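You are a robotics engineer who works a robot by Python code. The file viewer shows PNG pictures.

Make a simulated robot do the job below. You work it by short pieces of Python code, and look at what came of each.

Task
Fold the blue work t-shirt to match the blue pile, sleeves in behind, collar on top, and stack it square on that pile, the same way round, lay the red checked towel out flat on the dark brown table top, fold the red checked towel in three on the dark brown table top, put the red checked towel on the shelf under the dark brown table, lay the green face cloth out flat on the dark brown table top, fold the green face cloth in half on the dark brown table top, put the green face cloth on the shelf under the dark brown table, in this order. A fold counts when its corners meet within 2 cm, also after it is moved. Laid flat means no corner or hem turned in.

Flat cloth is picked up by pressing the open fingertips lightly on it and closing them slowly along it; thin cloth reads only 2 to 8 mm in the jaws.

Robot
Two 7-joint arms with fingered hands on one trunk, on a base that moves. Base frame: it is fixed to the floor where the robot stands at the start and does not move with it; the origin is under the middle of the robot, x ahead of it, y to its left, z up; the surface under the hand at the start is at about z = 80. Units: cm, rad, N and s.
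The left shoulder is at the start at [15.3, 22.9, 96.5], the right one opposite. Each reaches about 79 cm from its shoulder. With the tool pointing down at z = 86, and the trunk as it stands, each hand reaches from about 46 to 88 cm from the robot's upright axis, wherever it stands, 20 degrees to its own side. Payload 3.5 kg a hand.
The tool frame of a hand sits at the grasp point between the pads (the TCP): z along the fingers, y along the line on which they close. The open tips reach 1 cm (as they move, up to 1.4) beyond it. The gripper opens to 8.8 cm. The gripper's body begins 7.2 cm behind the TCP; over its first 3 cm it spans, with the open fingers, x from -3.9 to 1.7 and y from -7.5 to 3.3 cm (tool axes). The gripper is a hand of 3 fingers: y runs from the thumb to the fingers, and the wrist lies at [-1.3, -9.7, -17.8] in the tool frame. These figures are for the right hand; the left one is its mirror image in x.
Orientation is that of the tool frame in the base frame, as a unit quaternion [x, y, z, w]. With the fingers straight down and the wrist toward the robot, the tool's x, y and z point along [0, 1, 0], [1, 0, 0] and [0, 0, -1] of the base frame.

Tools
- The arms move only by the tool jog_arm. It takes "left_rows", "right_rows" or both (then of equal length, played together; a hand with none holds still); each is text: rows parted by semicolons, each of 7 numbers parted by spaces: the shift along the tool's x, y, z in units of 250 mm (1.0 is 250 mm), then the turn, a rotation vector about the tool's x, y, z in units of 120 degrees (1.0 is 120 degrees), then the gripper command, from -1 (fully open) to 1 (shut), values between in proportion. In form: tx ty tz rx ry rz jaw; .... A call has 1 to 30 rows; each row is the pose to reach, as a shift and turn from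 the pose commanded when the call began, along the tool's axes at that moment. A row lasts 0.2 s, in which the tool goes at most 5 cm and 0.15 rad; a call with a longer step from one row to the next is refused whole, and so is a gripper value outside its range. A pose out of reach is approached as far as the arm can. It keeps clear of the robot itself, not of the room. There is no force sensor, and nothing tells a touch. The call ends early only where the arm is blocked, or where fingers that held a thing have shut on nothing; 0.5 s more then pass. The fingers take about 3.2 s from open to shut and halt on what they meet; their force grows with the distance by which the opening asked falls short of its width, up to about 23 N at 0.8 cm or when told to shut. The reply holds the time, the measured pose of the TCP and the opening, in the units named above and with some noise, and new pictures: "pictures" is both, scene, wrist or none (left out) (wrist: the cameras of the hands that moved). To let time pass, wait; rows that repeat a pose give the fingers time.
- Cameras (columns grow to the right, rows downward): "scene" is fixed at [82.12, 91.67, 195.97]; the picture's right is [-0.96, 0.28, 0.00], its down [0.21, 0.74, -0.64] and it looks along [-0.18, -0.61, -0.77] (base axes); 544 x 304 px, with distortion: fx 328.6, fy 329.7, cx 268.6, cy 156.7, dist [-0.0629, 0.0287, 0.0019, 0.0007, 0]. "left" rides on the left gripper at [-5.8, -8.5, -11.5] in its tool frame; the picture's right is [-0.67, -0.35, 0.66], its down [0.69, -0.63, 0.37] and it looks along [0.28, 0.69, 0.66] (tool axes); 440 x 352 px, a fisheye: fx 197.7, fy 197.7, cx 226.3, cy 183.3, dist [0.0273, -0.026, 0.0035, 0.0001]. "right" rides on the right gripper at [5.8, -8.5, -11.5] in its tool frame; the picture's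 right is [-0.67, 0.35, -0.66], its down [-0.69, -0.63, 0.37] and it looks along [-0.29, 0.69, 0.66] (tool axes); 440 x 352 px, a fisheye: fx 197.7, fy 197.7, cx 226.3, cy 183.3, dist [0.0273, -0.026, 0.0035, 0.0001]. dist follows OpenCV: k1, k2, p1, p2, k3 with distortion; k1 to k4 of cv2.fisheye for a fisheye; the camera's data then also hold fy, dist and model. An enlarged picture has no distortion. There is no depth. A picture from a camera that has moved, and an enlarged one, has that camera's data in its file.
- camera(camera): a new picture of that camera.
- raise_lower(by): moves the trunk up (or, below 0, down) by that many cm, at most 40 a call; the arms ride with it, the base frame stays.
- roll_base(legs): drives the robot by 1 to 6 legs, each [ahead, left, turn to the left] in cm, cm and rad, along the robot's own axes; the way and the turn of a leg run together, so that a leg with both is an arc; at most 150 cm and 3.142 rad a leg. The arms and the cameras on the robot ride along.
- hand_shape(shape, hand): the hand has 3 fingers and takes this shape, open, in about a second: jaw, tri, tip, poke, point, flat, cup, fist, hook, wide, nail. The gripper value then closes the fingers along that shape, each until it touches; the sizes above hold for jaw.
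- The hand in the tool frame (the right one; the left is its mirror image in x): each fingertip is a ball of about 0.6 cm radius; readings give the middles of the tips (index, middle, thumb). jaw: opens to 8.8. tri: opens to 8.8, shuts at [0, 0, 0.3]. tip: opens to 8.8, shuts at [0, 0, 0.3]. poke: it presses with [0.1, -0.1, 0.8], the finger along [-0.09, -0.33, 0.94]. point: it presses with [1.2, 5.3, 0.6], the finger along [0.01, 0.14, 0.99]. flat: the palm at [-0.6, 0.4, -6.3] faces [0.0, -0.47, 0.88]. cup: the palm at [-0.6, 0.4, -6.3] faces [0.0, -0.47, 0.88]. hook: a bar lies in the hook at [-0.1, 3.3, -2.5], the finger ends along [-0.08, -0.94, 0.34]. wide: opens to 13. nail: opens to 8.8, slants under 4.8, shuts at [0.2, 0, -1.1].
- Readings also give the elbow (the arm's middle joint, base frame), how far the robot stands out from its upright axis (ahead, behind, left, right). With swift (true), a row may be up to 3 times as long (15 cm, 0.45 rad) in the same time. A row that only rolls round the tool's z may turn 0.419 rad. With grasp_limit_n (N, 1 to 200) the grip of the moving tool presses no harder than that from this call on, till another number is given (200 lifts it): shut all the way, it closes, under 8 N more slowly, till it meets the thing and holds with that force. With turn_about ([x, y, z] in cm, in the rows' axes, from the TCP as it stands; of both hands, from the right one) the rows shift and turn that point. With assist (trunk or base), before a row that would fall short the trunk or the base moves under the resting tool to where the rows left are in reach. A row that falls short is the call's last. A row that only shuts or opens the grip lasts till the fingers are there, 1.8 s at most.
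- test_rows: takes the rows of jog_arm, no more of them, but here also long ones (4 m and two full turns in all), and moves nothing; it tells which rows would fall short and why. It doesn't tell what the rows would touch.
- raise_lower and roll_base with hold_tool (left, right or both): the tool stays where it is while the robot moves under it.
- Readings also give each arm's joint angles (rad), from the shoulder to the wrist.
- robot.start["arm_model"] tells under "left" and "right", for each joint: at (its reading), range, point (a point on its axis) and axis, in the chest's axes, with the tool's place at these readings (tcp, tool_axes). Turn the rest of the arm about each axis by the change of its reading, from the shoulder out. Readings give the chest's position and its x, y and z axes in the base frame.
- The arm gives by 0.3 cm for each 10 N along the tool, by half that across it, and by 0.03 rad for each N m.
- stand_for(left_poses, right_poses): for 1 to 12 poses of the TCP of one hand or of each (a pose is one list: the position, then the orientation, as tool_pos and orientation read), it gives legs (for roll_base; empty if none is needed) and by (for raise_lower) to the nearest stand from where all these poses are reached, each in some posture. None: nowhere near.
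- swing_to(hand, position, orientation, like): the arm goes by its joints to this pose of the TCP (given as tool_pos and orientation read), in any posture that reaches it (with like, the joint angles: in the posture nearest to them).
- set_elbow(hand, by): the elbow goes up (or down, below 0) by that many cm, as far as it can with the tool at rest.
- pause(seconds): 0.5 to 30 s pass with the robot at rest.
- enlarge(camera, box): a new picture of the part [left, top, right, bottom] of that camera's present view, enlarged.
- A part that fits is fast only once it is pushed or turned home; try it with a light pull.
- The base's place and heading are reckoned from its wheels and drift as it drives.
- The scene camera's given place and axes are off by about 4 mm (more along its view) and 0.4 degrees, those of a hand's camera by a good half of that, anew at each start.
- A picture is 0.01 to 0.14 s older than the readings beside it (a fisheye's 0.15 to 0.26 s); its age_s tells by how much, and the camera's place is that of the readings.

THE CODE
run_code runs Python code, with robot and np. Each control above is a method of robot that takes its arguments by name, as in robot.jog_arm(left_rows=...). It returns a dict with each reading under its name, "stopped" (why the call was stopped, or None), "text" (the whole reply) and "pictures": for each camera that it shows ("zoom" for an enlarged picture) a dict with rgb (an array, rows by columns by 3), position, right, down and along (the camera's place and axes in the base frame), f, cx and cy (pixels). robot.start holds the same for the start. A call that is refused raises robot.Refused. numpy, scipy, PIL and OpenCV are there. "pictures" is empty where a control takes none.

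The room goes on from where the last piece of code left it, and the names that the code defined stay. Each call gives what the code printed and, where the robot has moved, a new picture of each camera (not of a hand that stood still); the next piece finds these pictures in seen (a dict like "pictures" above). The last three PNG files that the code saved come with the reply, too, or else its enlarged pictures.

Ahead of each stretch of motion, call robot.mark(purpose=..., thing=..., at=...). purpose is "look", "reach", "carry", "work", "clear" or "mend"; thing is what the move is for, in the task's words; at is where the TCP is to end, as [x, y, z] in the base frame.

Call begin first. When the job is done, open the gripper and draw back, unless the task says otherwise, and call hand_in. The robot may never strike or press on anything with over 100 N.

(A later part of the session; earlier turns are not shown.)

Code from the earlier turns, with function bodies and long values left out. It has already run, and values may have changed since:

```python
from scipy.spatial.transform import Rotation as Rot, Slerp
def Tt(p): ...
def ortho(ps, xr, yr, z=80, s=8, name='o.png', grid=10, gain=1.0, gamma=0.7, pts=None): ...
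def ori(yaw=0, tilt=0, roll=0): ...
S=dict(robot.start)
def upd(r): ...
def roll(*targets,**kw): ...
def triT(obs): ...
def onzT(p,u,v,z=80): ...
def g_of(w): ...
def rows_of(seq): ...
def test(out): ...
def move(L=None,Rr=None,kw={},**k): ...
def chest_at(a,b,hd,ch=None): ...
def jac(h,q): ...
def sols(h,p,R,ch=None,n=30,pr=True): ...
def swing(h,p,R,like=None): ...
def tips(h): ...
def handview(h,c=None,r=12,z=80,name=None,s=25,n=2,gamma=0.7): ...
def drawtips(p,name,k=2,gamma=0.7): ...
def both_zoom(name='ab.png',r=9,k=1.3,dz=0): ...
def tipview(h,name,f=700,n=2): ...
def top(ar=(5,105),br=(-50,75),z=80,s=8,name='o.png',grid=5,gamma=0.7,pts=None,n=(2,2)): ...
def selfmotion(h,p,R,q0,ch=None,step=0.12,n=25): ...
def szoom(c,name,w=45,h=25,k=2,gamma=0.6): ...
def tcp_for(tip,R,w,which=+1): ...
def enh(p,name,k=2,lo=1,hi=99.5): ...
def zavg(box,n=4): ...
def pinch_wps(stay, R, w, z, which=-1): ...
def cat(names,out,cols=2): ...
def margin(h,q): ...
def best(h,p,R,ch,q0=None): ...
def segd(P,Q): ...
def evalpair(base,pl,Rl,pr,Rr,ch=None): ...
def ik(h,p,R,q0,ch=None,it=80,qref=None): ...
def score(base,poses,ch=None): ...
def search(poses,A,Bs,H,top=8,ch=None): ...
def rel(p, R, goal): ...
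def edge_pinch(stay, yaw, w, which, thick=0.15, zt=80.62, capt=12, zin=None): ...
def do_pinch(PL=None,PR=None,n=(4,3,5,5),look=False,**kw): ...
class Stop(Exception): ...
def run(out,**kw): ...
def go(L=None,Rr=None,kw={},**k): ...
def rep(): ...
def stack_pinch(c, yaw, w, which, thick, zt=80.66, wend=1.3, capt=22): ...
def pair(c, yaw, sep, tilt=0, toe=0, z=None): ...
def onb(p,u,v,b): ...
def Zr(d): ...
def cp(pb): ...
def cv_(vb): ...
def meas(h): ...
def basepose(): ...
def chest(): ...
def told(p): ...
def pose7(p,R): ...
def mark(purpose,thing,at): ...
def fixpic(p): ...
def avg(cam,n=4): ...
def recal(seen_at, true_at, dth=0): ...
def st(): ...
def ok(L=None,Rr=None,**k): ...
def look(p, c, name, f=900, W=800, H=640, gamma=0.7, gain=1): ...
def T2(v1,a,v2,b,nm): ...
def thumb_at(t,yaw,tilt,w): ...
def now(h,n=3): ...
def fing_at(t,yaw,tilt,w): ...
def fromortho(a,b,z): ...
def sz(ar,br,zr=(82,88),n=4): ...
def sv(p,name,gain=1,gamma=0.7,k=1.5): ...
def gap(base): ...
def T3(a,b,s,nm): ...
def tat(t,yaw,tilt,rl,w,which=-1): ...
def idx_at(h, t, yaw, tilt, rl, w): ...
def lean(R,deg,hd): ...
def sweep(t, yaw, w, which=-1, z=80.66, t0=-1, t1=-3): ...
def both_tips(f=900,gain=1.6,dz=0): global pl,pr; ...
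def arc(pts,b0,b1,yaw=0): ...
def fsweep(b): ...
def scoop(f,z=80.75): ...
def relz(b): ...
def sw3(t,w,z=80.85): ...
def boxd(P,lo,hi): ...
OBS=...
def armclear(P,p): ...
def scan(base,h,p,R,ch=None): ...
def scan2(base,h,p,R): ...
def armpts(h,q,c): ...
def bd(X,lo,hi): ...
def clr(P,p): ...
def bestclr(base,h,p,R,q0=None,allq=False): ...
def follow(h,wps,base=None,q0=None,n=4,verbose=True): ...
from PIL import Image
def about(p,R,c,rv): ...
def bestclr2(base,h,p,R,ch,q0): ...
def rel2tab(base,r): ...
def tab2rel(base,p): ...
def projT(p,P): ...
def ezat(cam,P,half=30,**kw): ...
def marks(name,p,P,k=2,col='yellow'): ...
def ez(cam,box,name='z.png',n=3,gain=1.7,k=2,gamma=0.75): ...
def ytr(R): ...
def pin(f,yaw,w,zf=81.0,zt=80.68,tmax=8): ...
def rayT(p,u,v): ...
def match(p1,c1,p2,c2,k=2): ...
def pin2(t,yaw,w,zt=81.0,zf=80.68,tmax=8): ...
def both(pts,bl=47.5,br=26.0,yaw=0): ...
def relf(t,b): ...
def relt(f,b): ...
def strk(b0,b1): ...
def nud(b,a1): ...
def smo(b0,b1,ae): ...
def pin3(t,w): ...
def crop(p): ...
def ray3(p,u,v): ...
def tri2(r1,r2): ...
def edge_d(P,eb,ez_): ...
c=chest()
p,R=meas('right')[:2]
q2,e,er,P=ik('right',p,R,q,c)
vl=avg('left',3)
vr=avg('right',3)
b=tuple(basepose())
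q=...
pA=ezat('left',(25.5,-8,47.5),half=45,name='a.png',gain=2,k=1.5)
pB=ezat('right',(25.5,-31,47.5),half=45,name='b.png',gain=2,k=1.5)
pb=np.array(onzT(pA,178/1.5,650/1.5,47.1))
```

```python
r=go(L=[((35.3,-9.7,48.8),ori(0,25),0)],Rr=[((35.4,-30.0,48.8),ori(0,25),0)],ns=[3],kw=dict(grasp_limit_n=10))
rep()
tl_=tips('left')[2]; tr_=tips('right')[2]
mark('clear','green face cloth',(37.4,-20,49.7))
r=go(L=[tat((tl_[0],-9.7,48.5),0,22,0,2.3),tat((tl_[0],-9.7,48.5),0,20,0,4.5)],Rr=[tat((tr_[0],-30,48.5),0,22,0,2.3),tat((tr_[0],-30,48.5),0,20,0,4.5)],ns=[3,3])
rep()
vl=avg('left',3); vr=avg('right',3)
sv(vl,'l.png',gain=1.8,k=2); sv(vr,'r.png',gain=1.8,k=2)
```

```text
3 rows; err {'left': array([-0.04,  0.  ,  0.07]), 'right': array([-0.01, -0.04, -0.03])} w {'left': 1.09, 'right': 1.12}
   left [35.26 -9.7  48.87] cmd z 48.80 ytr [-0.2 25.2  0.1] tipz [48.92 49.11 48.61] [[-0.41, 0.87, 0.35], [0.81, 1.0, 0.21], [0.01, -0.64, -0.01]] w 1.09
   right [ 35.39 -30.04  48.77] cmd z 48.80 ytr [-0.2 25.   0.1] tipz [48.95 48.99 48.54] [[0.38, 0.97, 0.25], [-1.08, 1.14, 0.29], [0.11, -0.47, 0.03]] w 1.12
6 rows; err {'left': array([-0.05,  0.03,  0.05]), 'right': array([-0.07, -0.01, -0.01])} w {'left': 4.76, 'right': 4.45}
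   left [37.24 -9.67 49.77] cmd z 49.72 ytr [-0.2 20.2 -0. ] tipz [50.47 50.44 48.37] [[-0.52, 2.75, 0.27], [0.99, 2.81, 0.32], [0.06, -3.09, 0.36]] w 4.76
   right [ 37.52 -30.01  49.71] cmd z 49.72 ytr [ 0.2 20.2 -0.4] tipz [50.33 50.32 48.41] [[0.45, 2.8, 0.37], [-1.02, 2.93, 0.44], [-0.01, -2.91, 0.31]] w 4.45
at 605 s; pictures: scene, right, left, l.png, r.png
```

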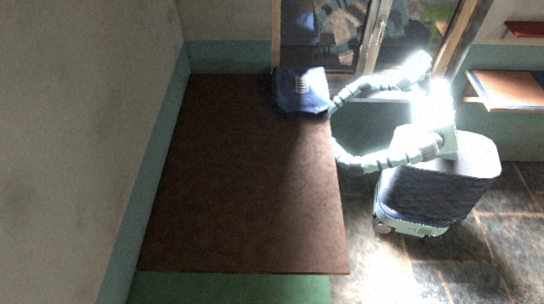

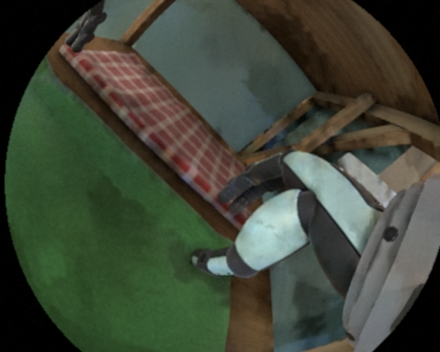

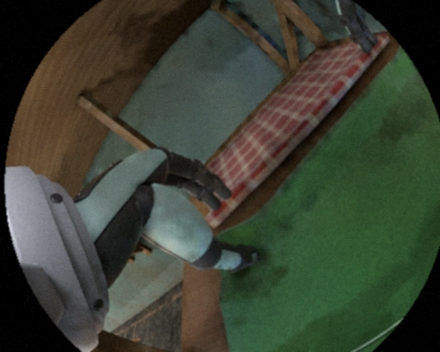

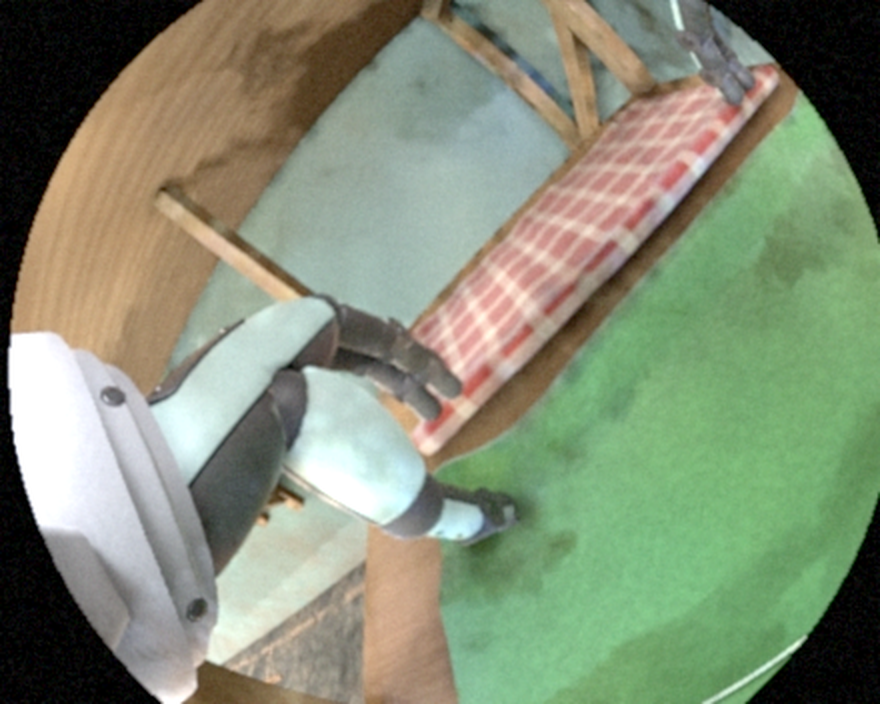

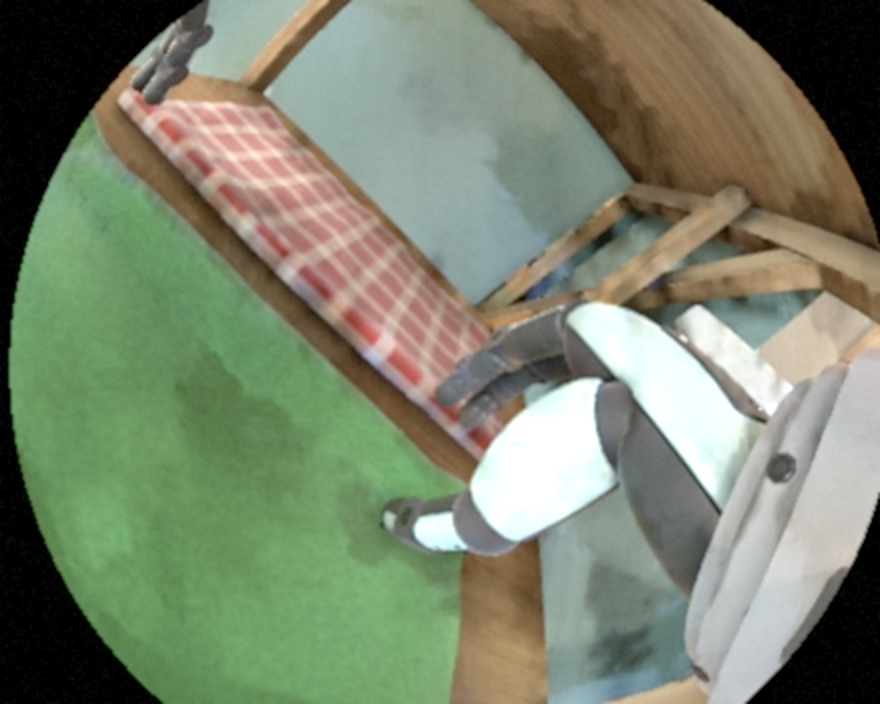

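```python
mark('clear','green face cloth',(21,-19.5,52))
r=go(L=[((37.2,-9.7,52.3),ori(0,15),4.0)],Rr=[((37.4,-30,52.3),ori(0,15),4.0)],ns=[2])
b=basepose(); roll((b[0]-14,b[1]+0.7,b[2]))
rep()
for h in ['left','right']: print(h, np.round(Tt(cp(S[h+'_elbow'])),1))
vl=avg('left',3); vr=avg('right',3)
ortho([vl],(20,55),(-45,5),z=47.5,s=13,name='a.png',grid=5,gain=1.8)
ortho([vr],(20,55),(-45,5),z=47.5,s=13,name='b.png',grid=5,gain=1.8)
cat(['a.png','b.png'],'g.png')
pA=ezat('left',(25.3,-6,47.5),half=30,name='a.png',gain=1.6,k=1.5); pB=ezat('right',(25.3,-33.5,47.5),half=30,name='b.png',gain=1.6,k=1.5)
pC=ezat('right',(25.3,-6,47.5),half=22,name='c.png',gain=1.6,k=1.5); pD=ezat('left',(25.3,-33.5,47.5),half=22,name='d.png',gain=1.6,k=1.5); cat(['a.png','b.png','c.png','d.png'],'e.png')
Image.open('g.png').save('g.png')
```

```text
2 rows; err {'left': array([-0.02,  0.02,  0.06]), 'right': array([-0.07, -0.02,  0.02])} w {'left': 3.98, 'right': 3.94}
roll [[-13.81, -2.39, 0.0]] stopped None base [-52.9  -0.8 -12.6]
   left [23.14 -8.97 52.3 ] cmd z 0.00 ytr [-0.1 15.2 -0.1] tipz [52.68 52.67 51.43] [[-0.5, 2.55, 0.3], [0.85, 2.63, 0.33], [-0.06, -2.69, 0.17]] w 4.01
   right [ 23.3  -29.35  52.24] cmd z 0.00 ytr [-0.1 15.1  0.1] tipz [52.67 52.64 51.29] [[0.57, 2.57, 0.25], [-0.84, 2.53, 0.27], [0.05, -2.78, 0.23]] w 3.94
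left [-2.7 17.5 75.9]
right [-13.3 -40.   83.1]
at 608 s; pictures: scene, right, left, e.png, g.png
```

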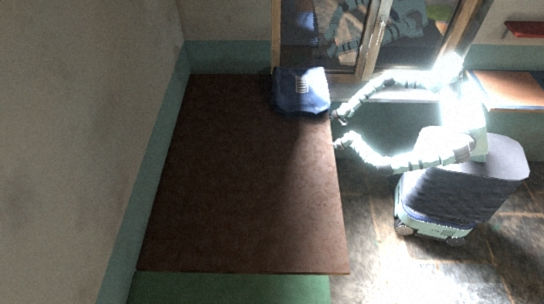

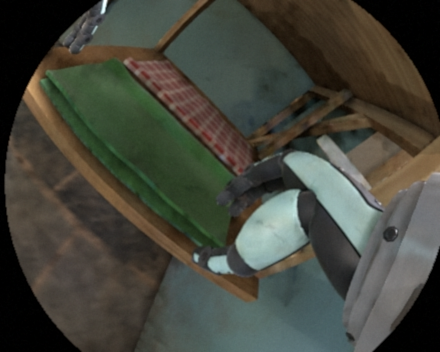

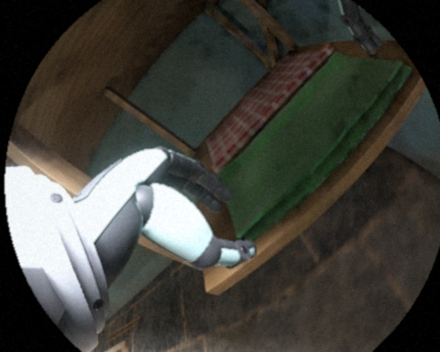

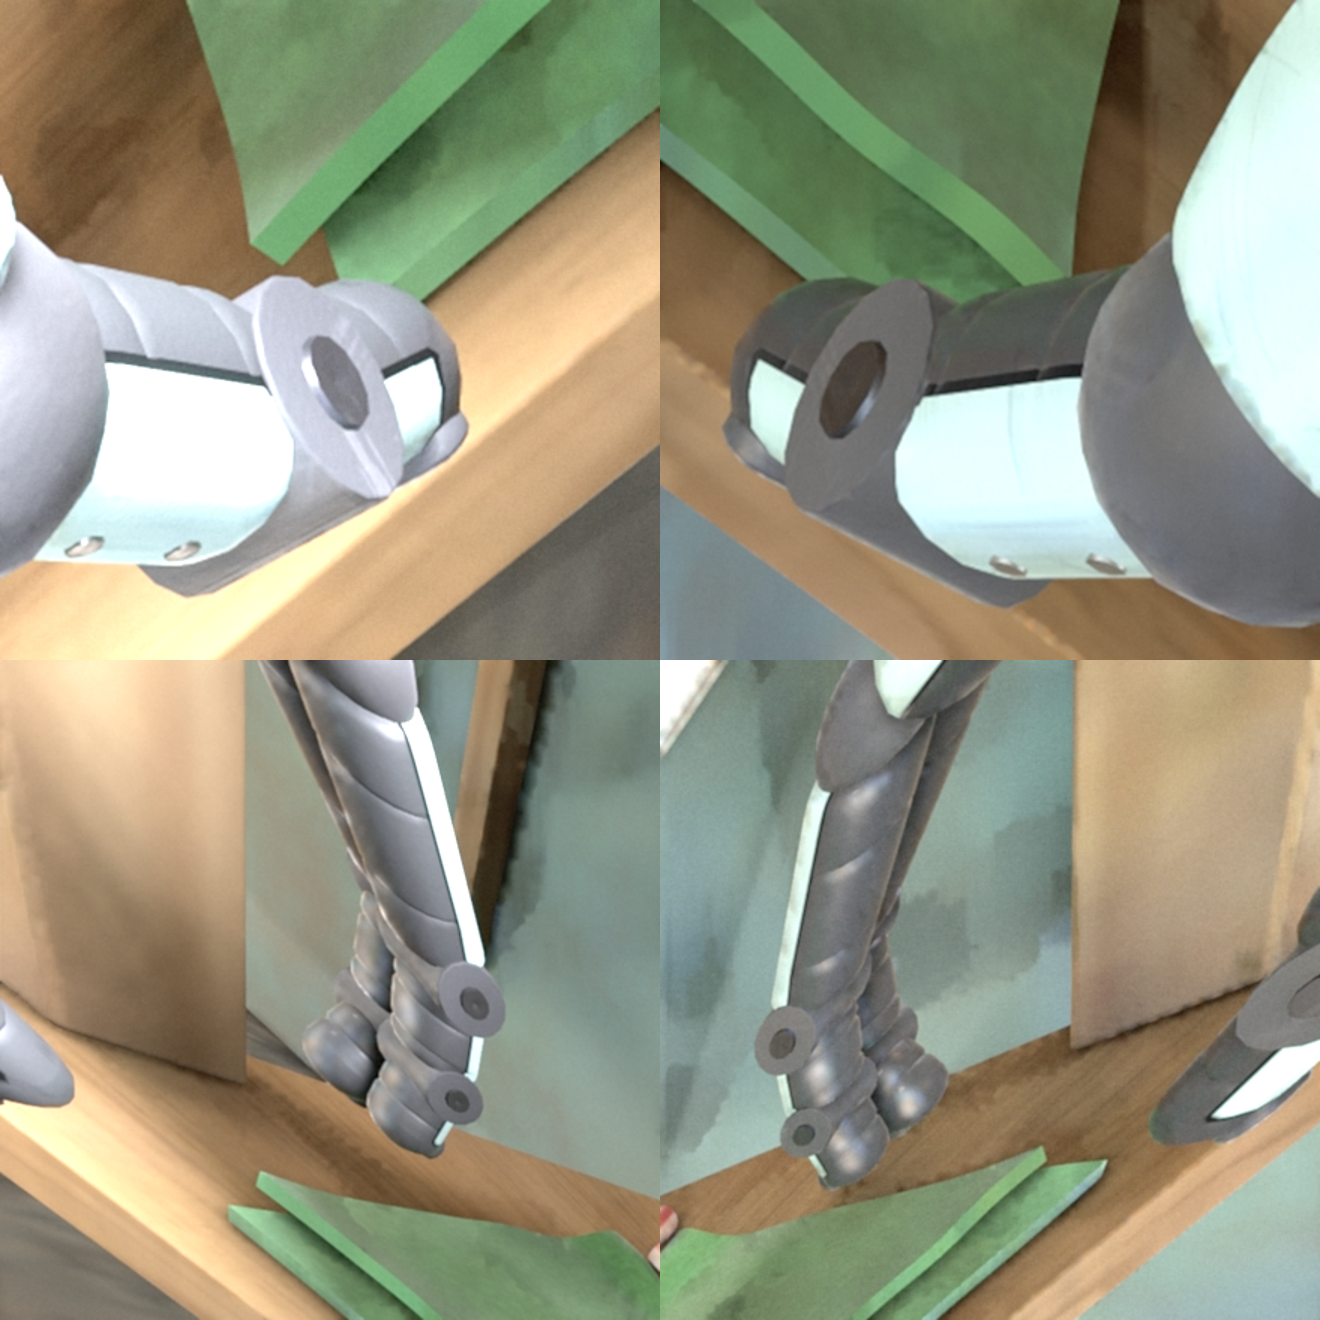

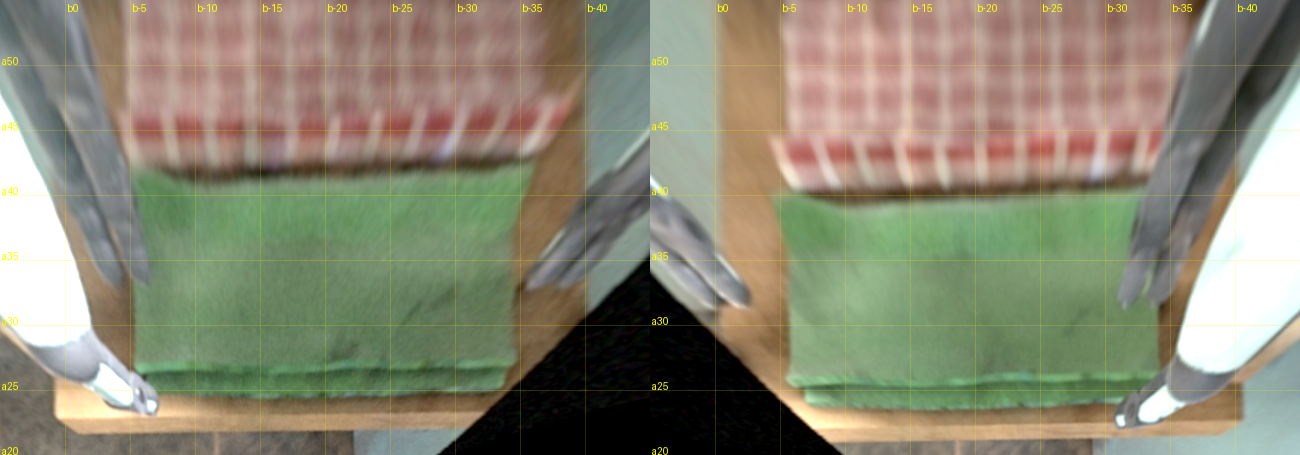

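```python
def shift_ray(p,ub,ut,Pb):
    # ray to the top corner, corrected so that the bottom corner's ray meets Pb
    o,db=ray3(p,*ub); o,dt=ray3(p,*ut); n=(Pb-o)/np.linalg.norm(Pb-o)
    M=Rot.align_vectors([n],[db])[0].as_matrix(); return o,M@dt
k=1.5
b1=np.array(onzT(pA,355/k,337/k,47.0)); b2=np.array(onzT(pC,230/k,553/k,47.0)); print(np.round(b1,2),np.round(b2,2)); Pb=(b1+b2)/2
t1,t2=tri2(shift_ray(pA,(355/k,337/k),(268/k,255/k),Pb),shift_ray(pC,(230/k,553/k),(260/k,518/k),Pb)); print('left',np.round(t1-Pb,2),np.round(t2-Pb,2),np.linalg.norm((t1+t2)/2-Pb))
Pr=np.array(onzT(pD,445/k,505/k,47.0)); print(np.round(Pr,2))
for db in (0,-0.3,-0.6):
    t=np.array(onb(pD,384/k,493/k,Pr[1]+db)); print(np.round(t-Pr,2),np.linalg.norm(t-Pr))
```

```text
[25.18 -5.98 47.  ] [24.33 -6.69 47.  ]
left [ 0.5  -0.03  1.16] [ 0.54 -0.03  1.2 ] 1.291591345431831
[ 25.52 -34.03  47.  ]
[1.13 0.   0.76] 1.3668093508389219
[ 1.36 -0.3   0.55] 1.5017770978867808
[ 1.59 -0.6   0.35] 1.735830097250576
at 608 s; pictures: none, as the robot has not moved
```

```python
mark('clear','green face cloth',(17,-17,53))
r=go(L=[((17,-7,53),ori(0,12),7.5)],Rr=[((17.5,-27.3,53),ori(0,12),7.5)],ns=[5])
rep()
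for h in ['left','right']: print(h, np.round(Tt(cp(S[h+'_elbow'])),1))
pA=ezat('left',(25.3,-6.3,47.5),half=22,name='a.png',gain=1.6,k=1.5); pB=ezat('right',(25.3,-33.7,47.5),half=22,name='b.png',gain=1.6,k=1.5)
pC=ezat('right',(25.3,-6.3,47.5),half=18,name='c.png',gain=1.6,k=1.5); pD=ezat('left',(25.3,-33.7,47.5),half=18,name='d.png',gain=1.6,k=1.5); cat(['a.png','b.png','c.png','d.png'],'e.png')
```

```text
5 rows; err {'left': array([-0.04, -0.01,  0.06]), 'right': array([0.03, 0.04, 0.11])} w {'left': 7.41, 'right': 7.55}
   left [16.96 -7.01 53.06] cmd z 53.00 ytr [-0.2 12.2  0.1] tipz [53.65 53.58 51.96] [[-0.47, 4.27, 0.32], [0.85, 4.35, 0.41], [0.02, -4.53, 0.15]] w 7.41
   right [ 17.53 -27.26  53.11] cmd z 53.00 ytr [-0.  12.  -0.2] tipz [53.56 53.61 51.86] [[0.54, 4.33, 0.46], [-1.02, 4.28, 0.4], [0.03, -4.4, 0.35]] w 7.55
left [-3.3 21.7 75.2]
right [-14.8 -43.5  84.7]
at 610 s; pictures: scene, right, left, e.png
```

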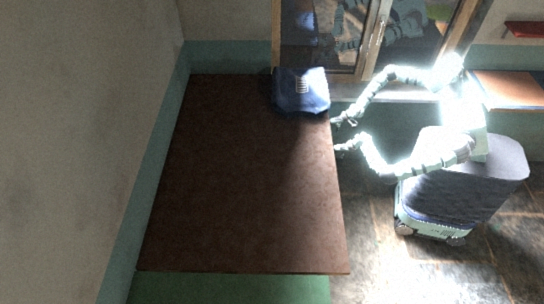

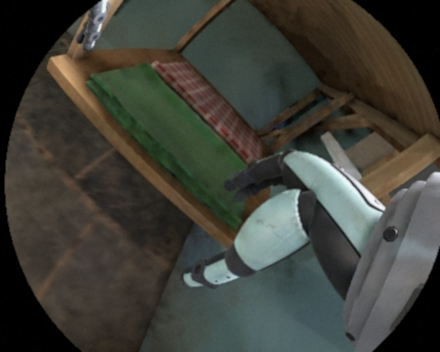

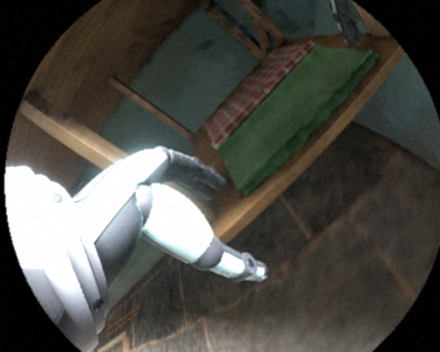

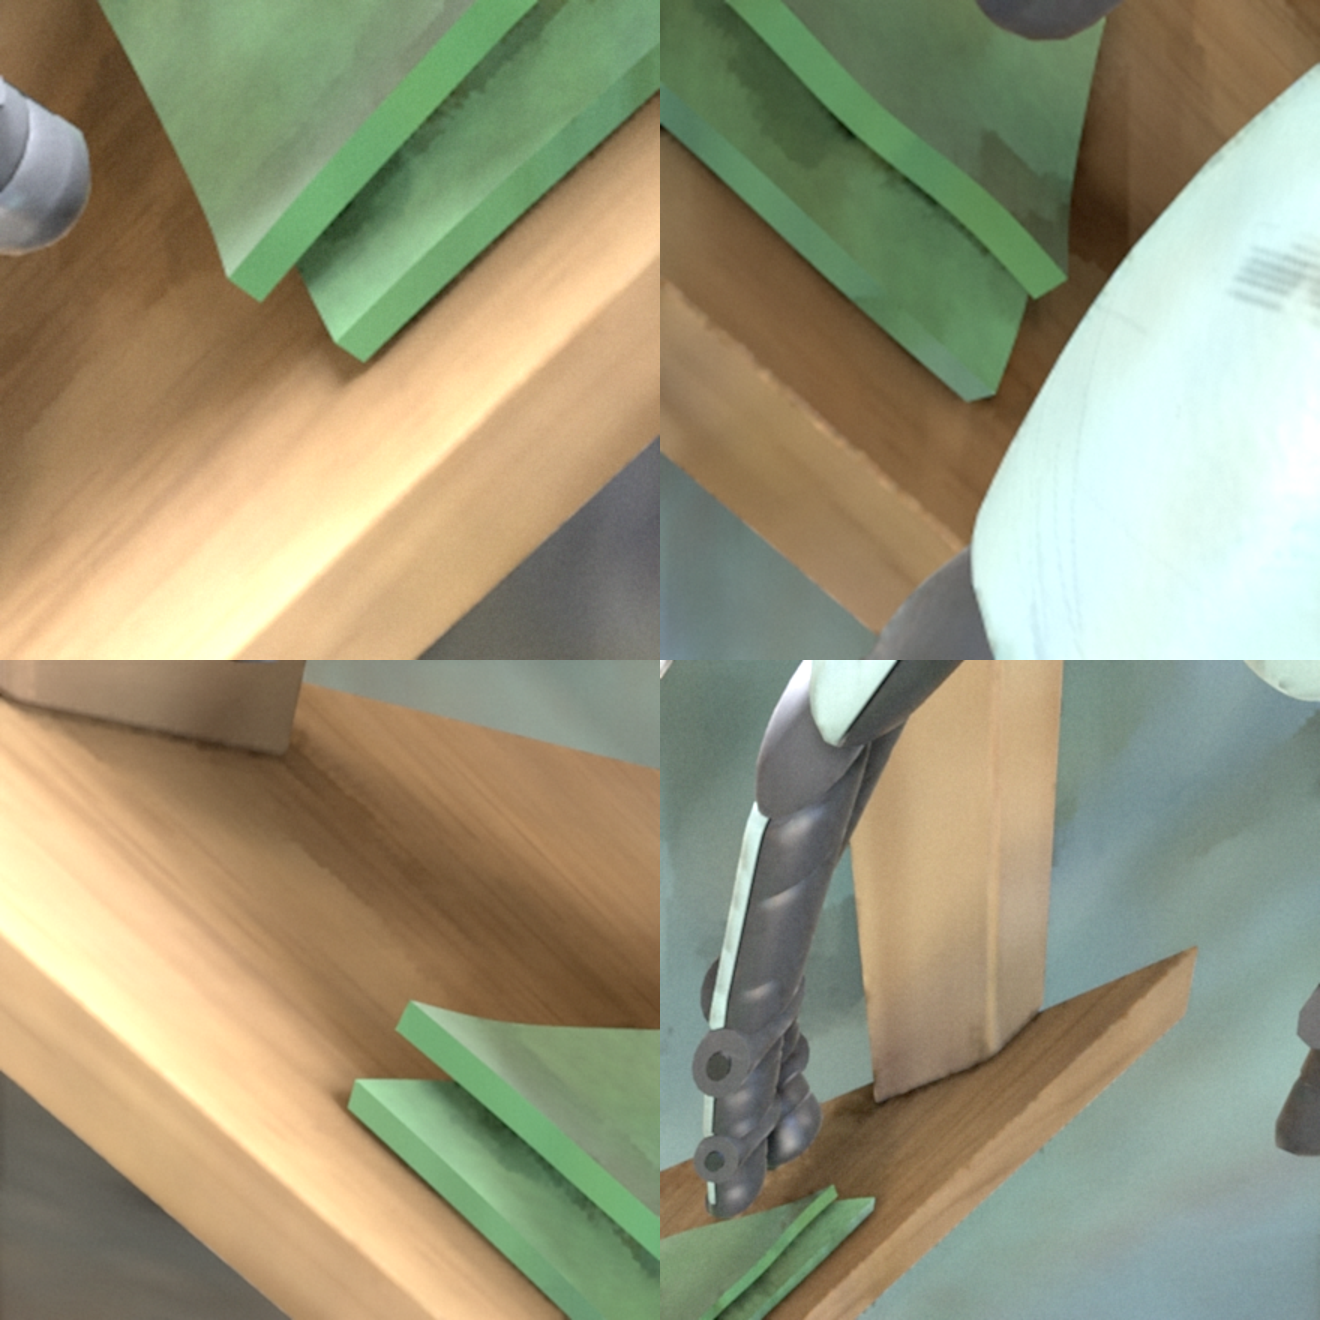

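```python
def gapm(p1,b1,t1,p2,b2,t2,k=1.5):
    B1=np.array(onzT(p1,b1[0]/k,b1[1]/k,47.0)); B2=np.array(onzT(p2,b2[0]/k,b2[1]/k,47.0)); Pb=(B1+B2)/2
    x1,x2=tri2(shift_ray(p1,np.array(b1)/k,np.array(t1)/k,Pb),shift_ray(p2,np.array(b2)/k,np.array(t2)/k,Pb))
    print(np.round(Pb,1),np.round(x1-Pb,2),np.round(x2-Pb,2),round(float(np.linalg.norm((x1+x2)/2-Pb)),2))
gapm(pA,(348,352),(244,289),pC,(352,433),(404,356))
gapm(pB,(322,398),(390,289),pD,(214,545),(175,532))
ez('left',[195,25,335,165],name='a.png',gain=2.2,k=1.5); ez('right',[140,45,280,185],name='b.png',gain=2.2,k=1.5); cat(['a.png','b.png'],'e.png')
pZ=ezat('scene',(38,-26,85),half=36,name='g.png',gain=1.0,k=2,gamma=0.9)
```

```text
[25.1 -6.3 47. ] [0.84 0.36 0.87] [0.84 0.36 0.87] 1.26
[ 25.3 -34.2  47. ] [0.96 0.2  0.96] [0.97 0.2  0.97] 1.38
at 610 s; pictures: e.png, g.png
```

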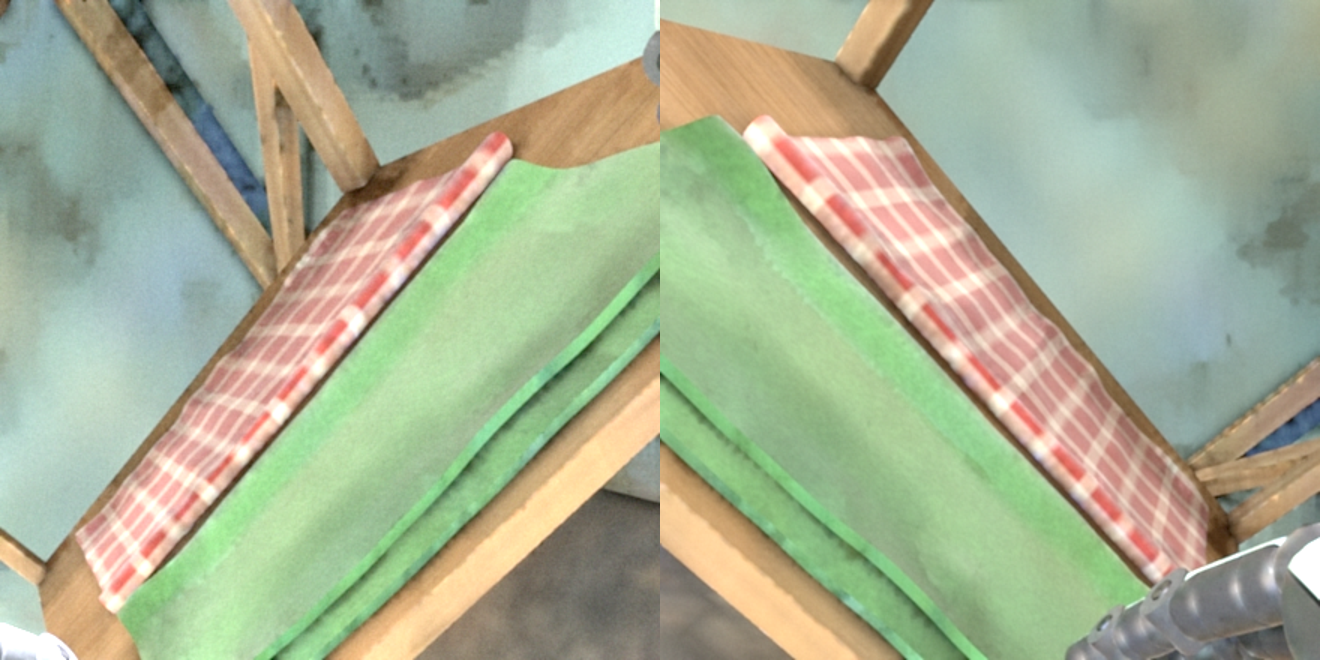

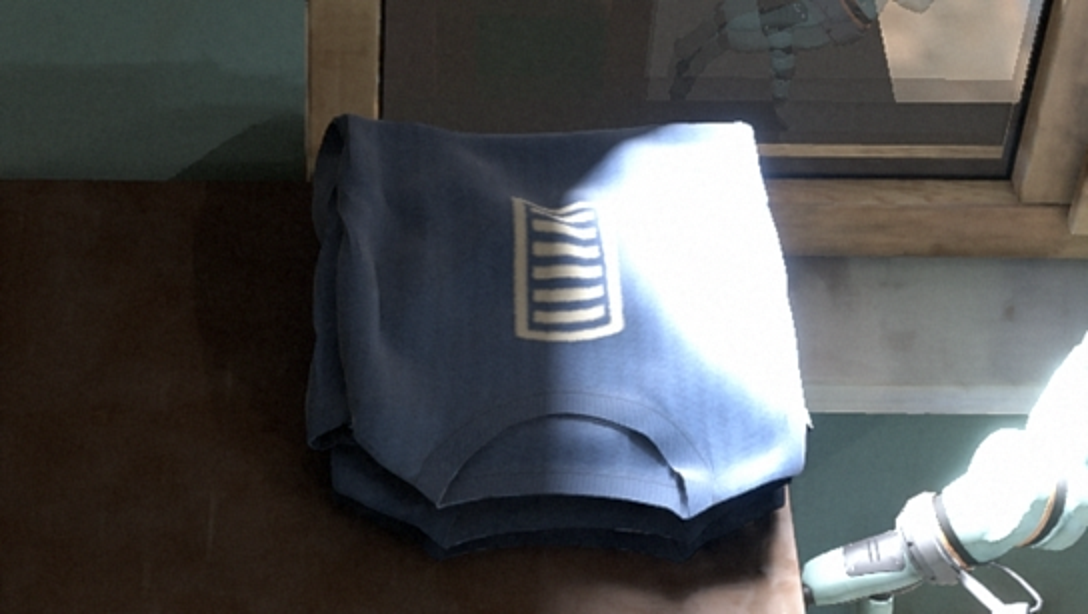

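```python
mark('clear','green face cloth',(9,0,53))
pl,Rl=meas('left')[:2]; pr,Rr_=meas('right')[:2]
r=go(L=[(pl+[-0.5,0.5,0],Rl,8.8)],Rr=[(pr+[-0.5,0.5,0],Rr_,8.8)],ns=[2])
b=basepose(); roll((b[0]-8,b[1]+16,b[2]))
rep(); print(S['stopped'])
vl=avg('left',3); vr=avg('right',3)
ezat('right',(40,-20,47),half=55,name='a.png',gain=2,k=1.5); ezat('left',(40,-20,47),half=55,name='b.png',gain=2,k=1.5); cat(['b.png','a.png'],'e.png')
```

```text
2 rows; err {'left': array([-0.03, -0.  ,  0.06]), 'right': array([0.07, 0.03, 0.17])} w {'left': 8.23, 'right': 8.57}
roll [[-11.29, 13.87, 0.0]] stopped None base [-61.   14.8 -12.9]
   left [ 8.36  9.47 53.2 ] cmd z 0.00 ytr [-0.2 12.3  0. ] tipz [54.02 53.97 52.07] [[-0.45, 4.92, 0.23], [0.88, 5.0, 0.3], [0.04, -5.02, 0.07]] w 8.23
   right [  8.97 -10.75  53.35] cmd z 0.00 ytr [ 0.  12.1 -0.2] tipz [54.18 54.02 52.17] [[0.5, 4.97, 0.22], [-1.01, 4.94, 0.38], [-0.02, -5.04, 0.13]] w 8.43
None
at 613 s; pictures: scene, right, left, e.png
```

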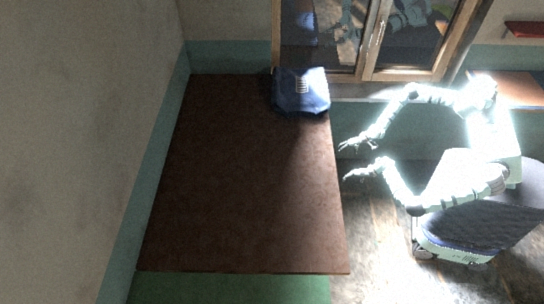

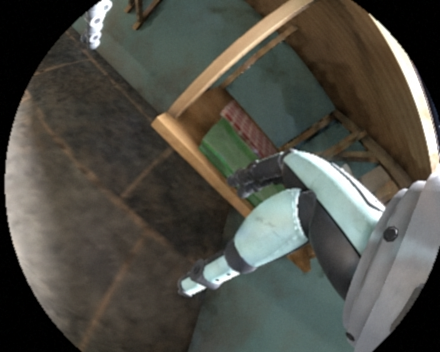

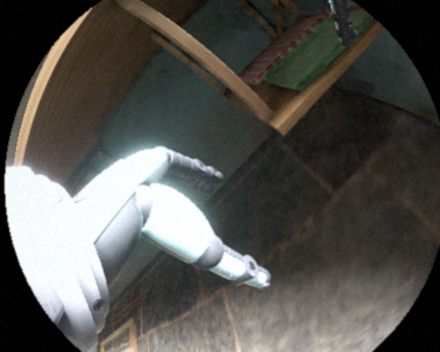

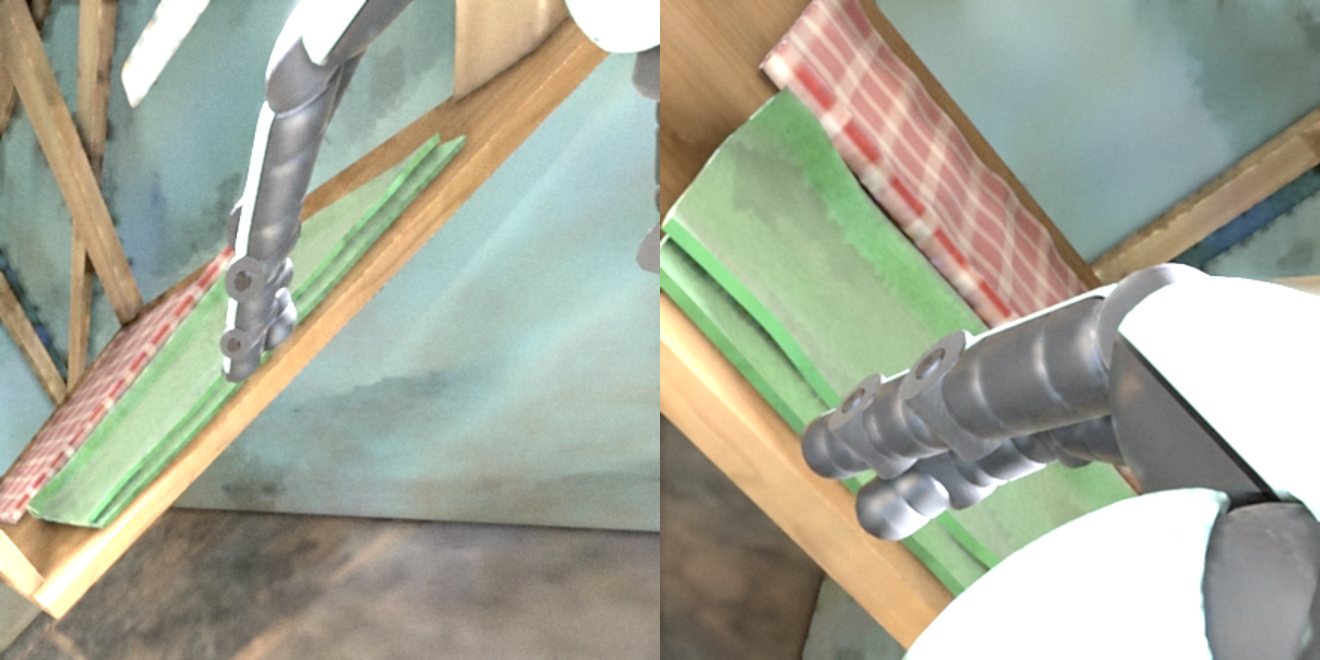

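```python
p=ezat('left',(48,-5,47.5),half=20,name='a.png',gain=2.2,k=2,n=5)
```

```text
at 613 s; pictures: a.png
```

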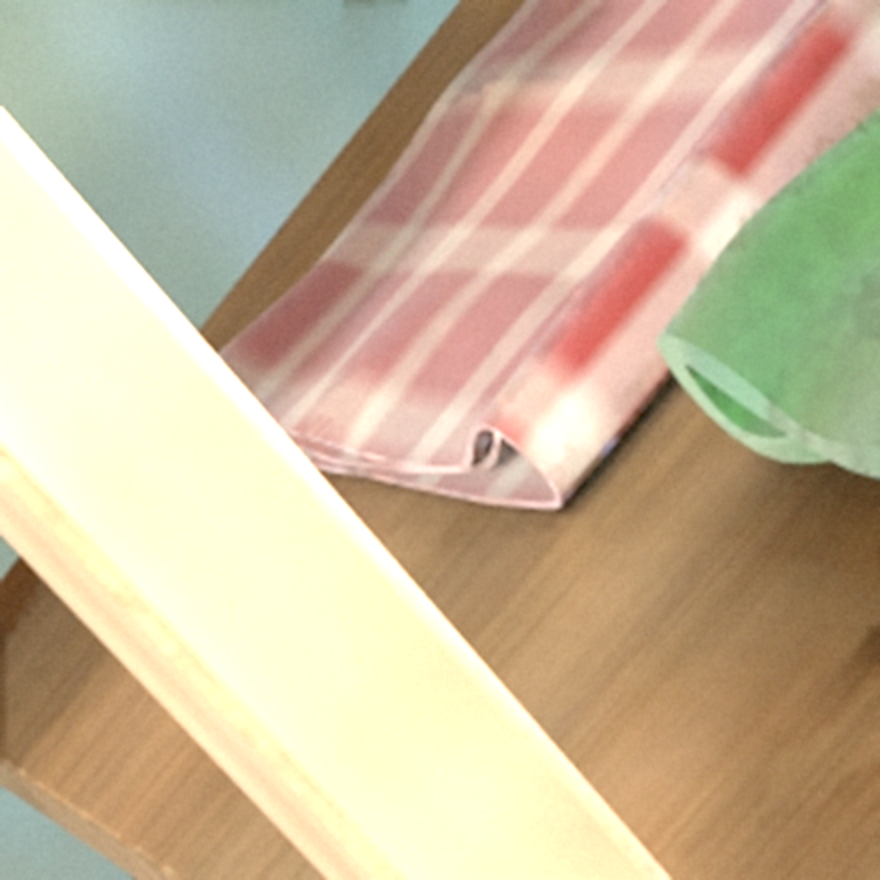

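Request:
hand_in()

```text
Handed in.
```

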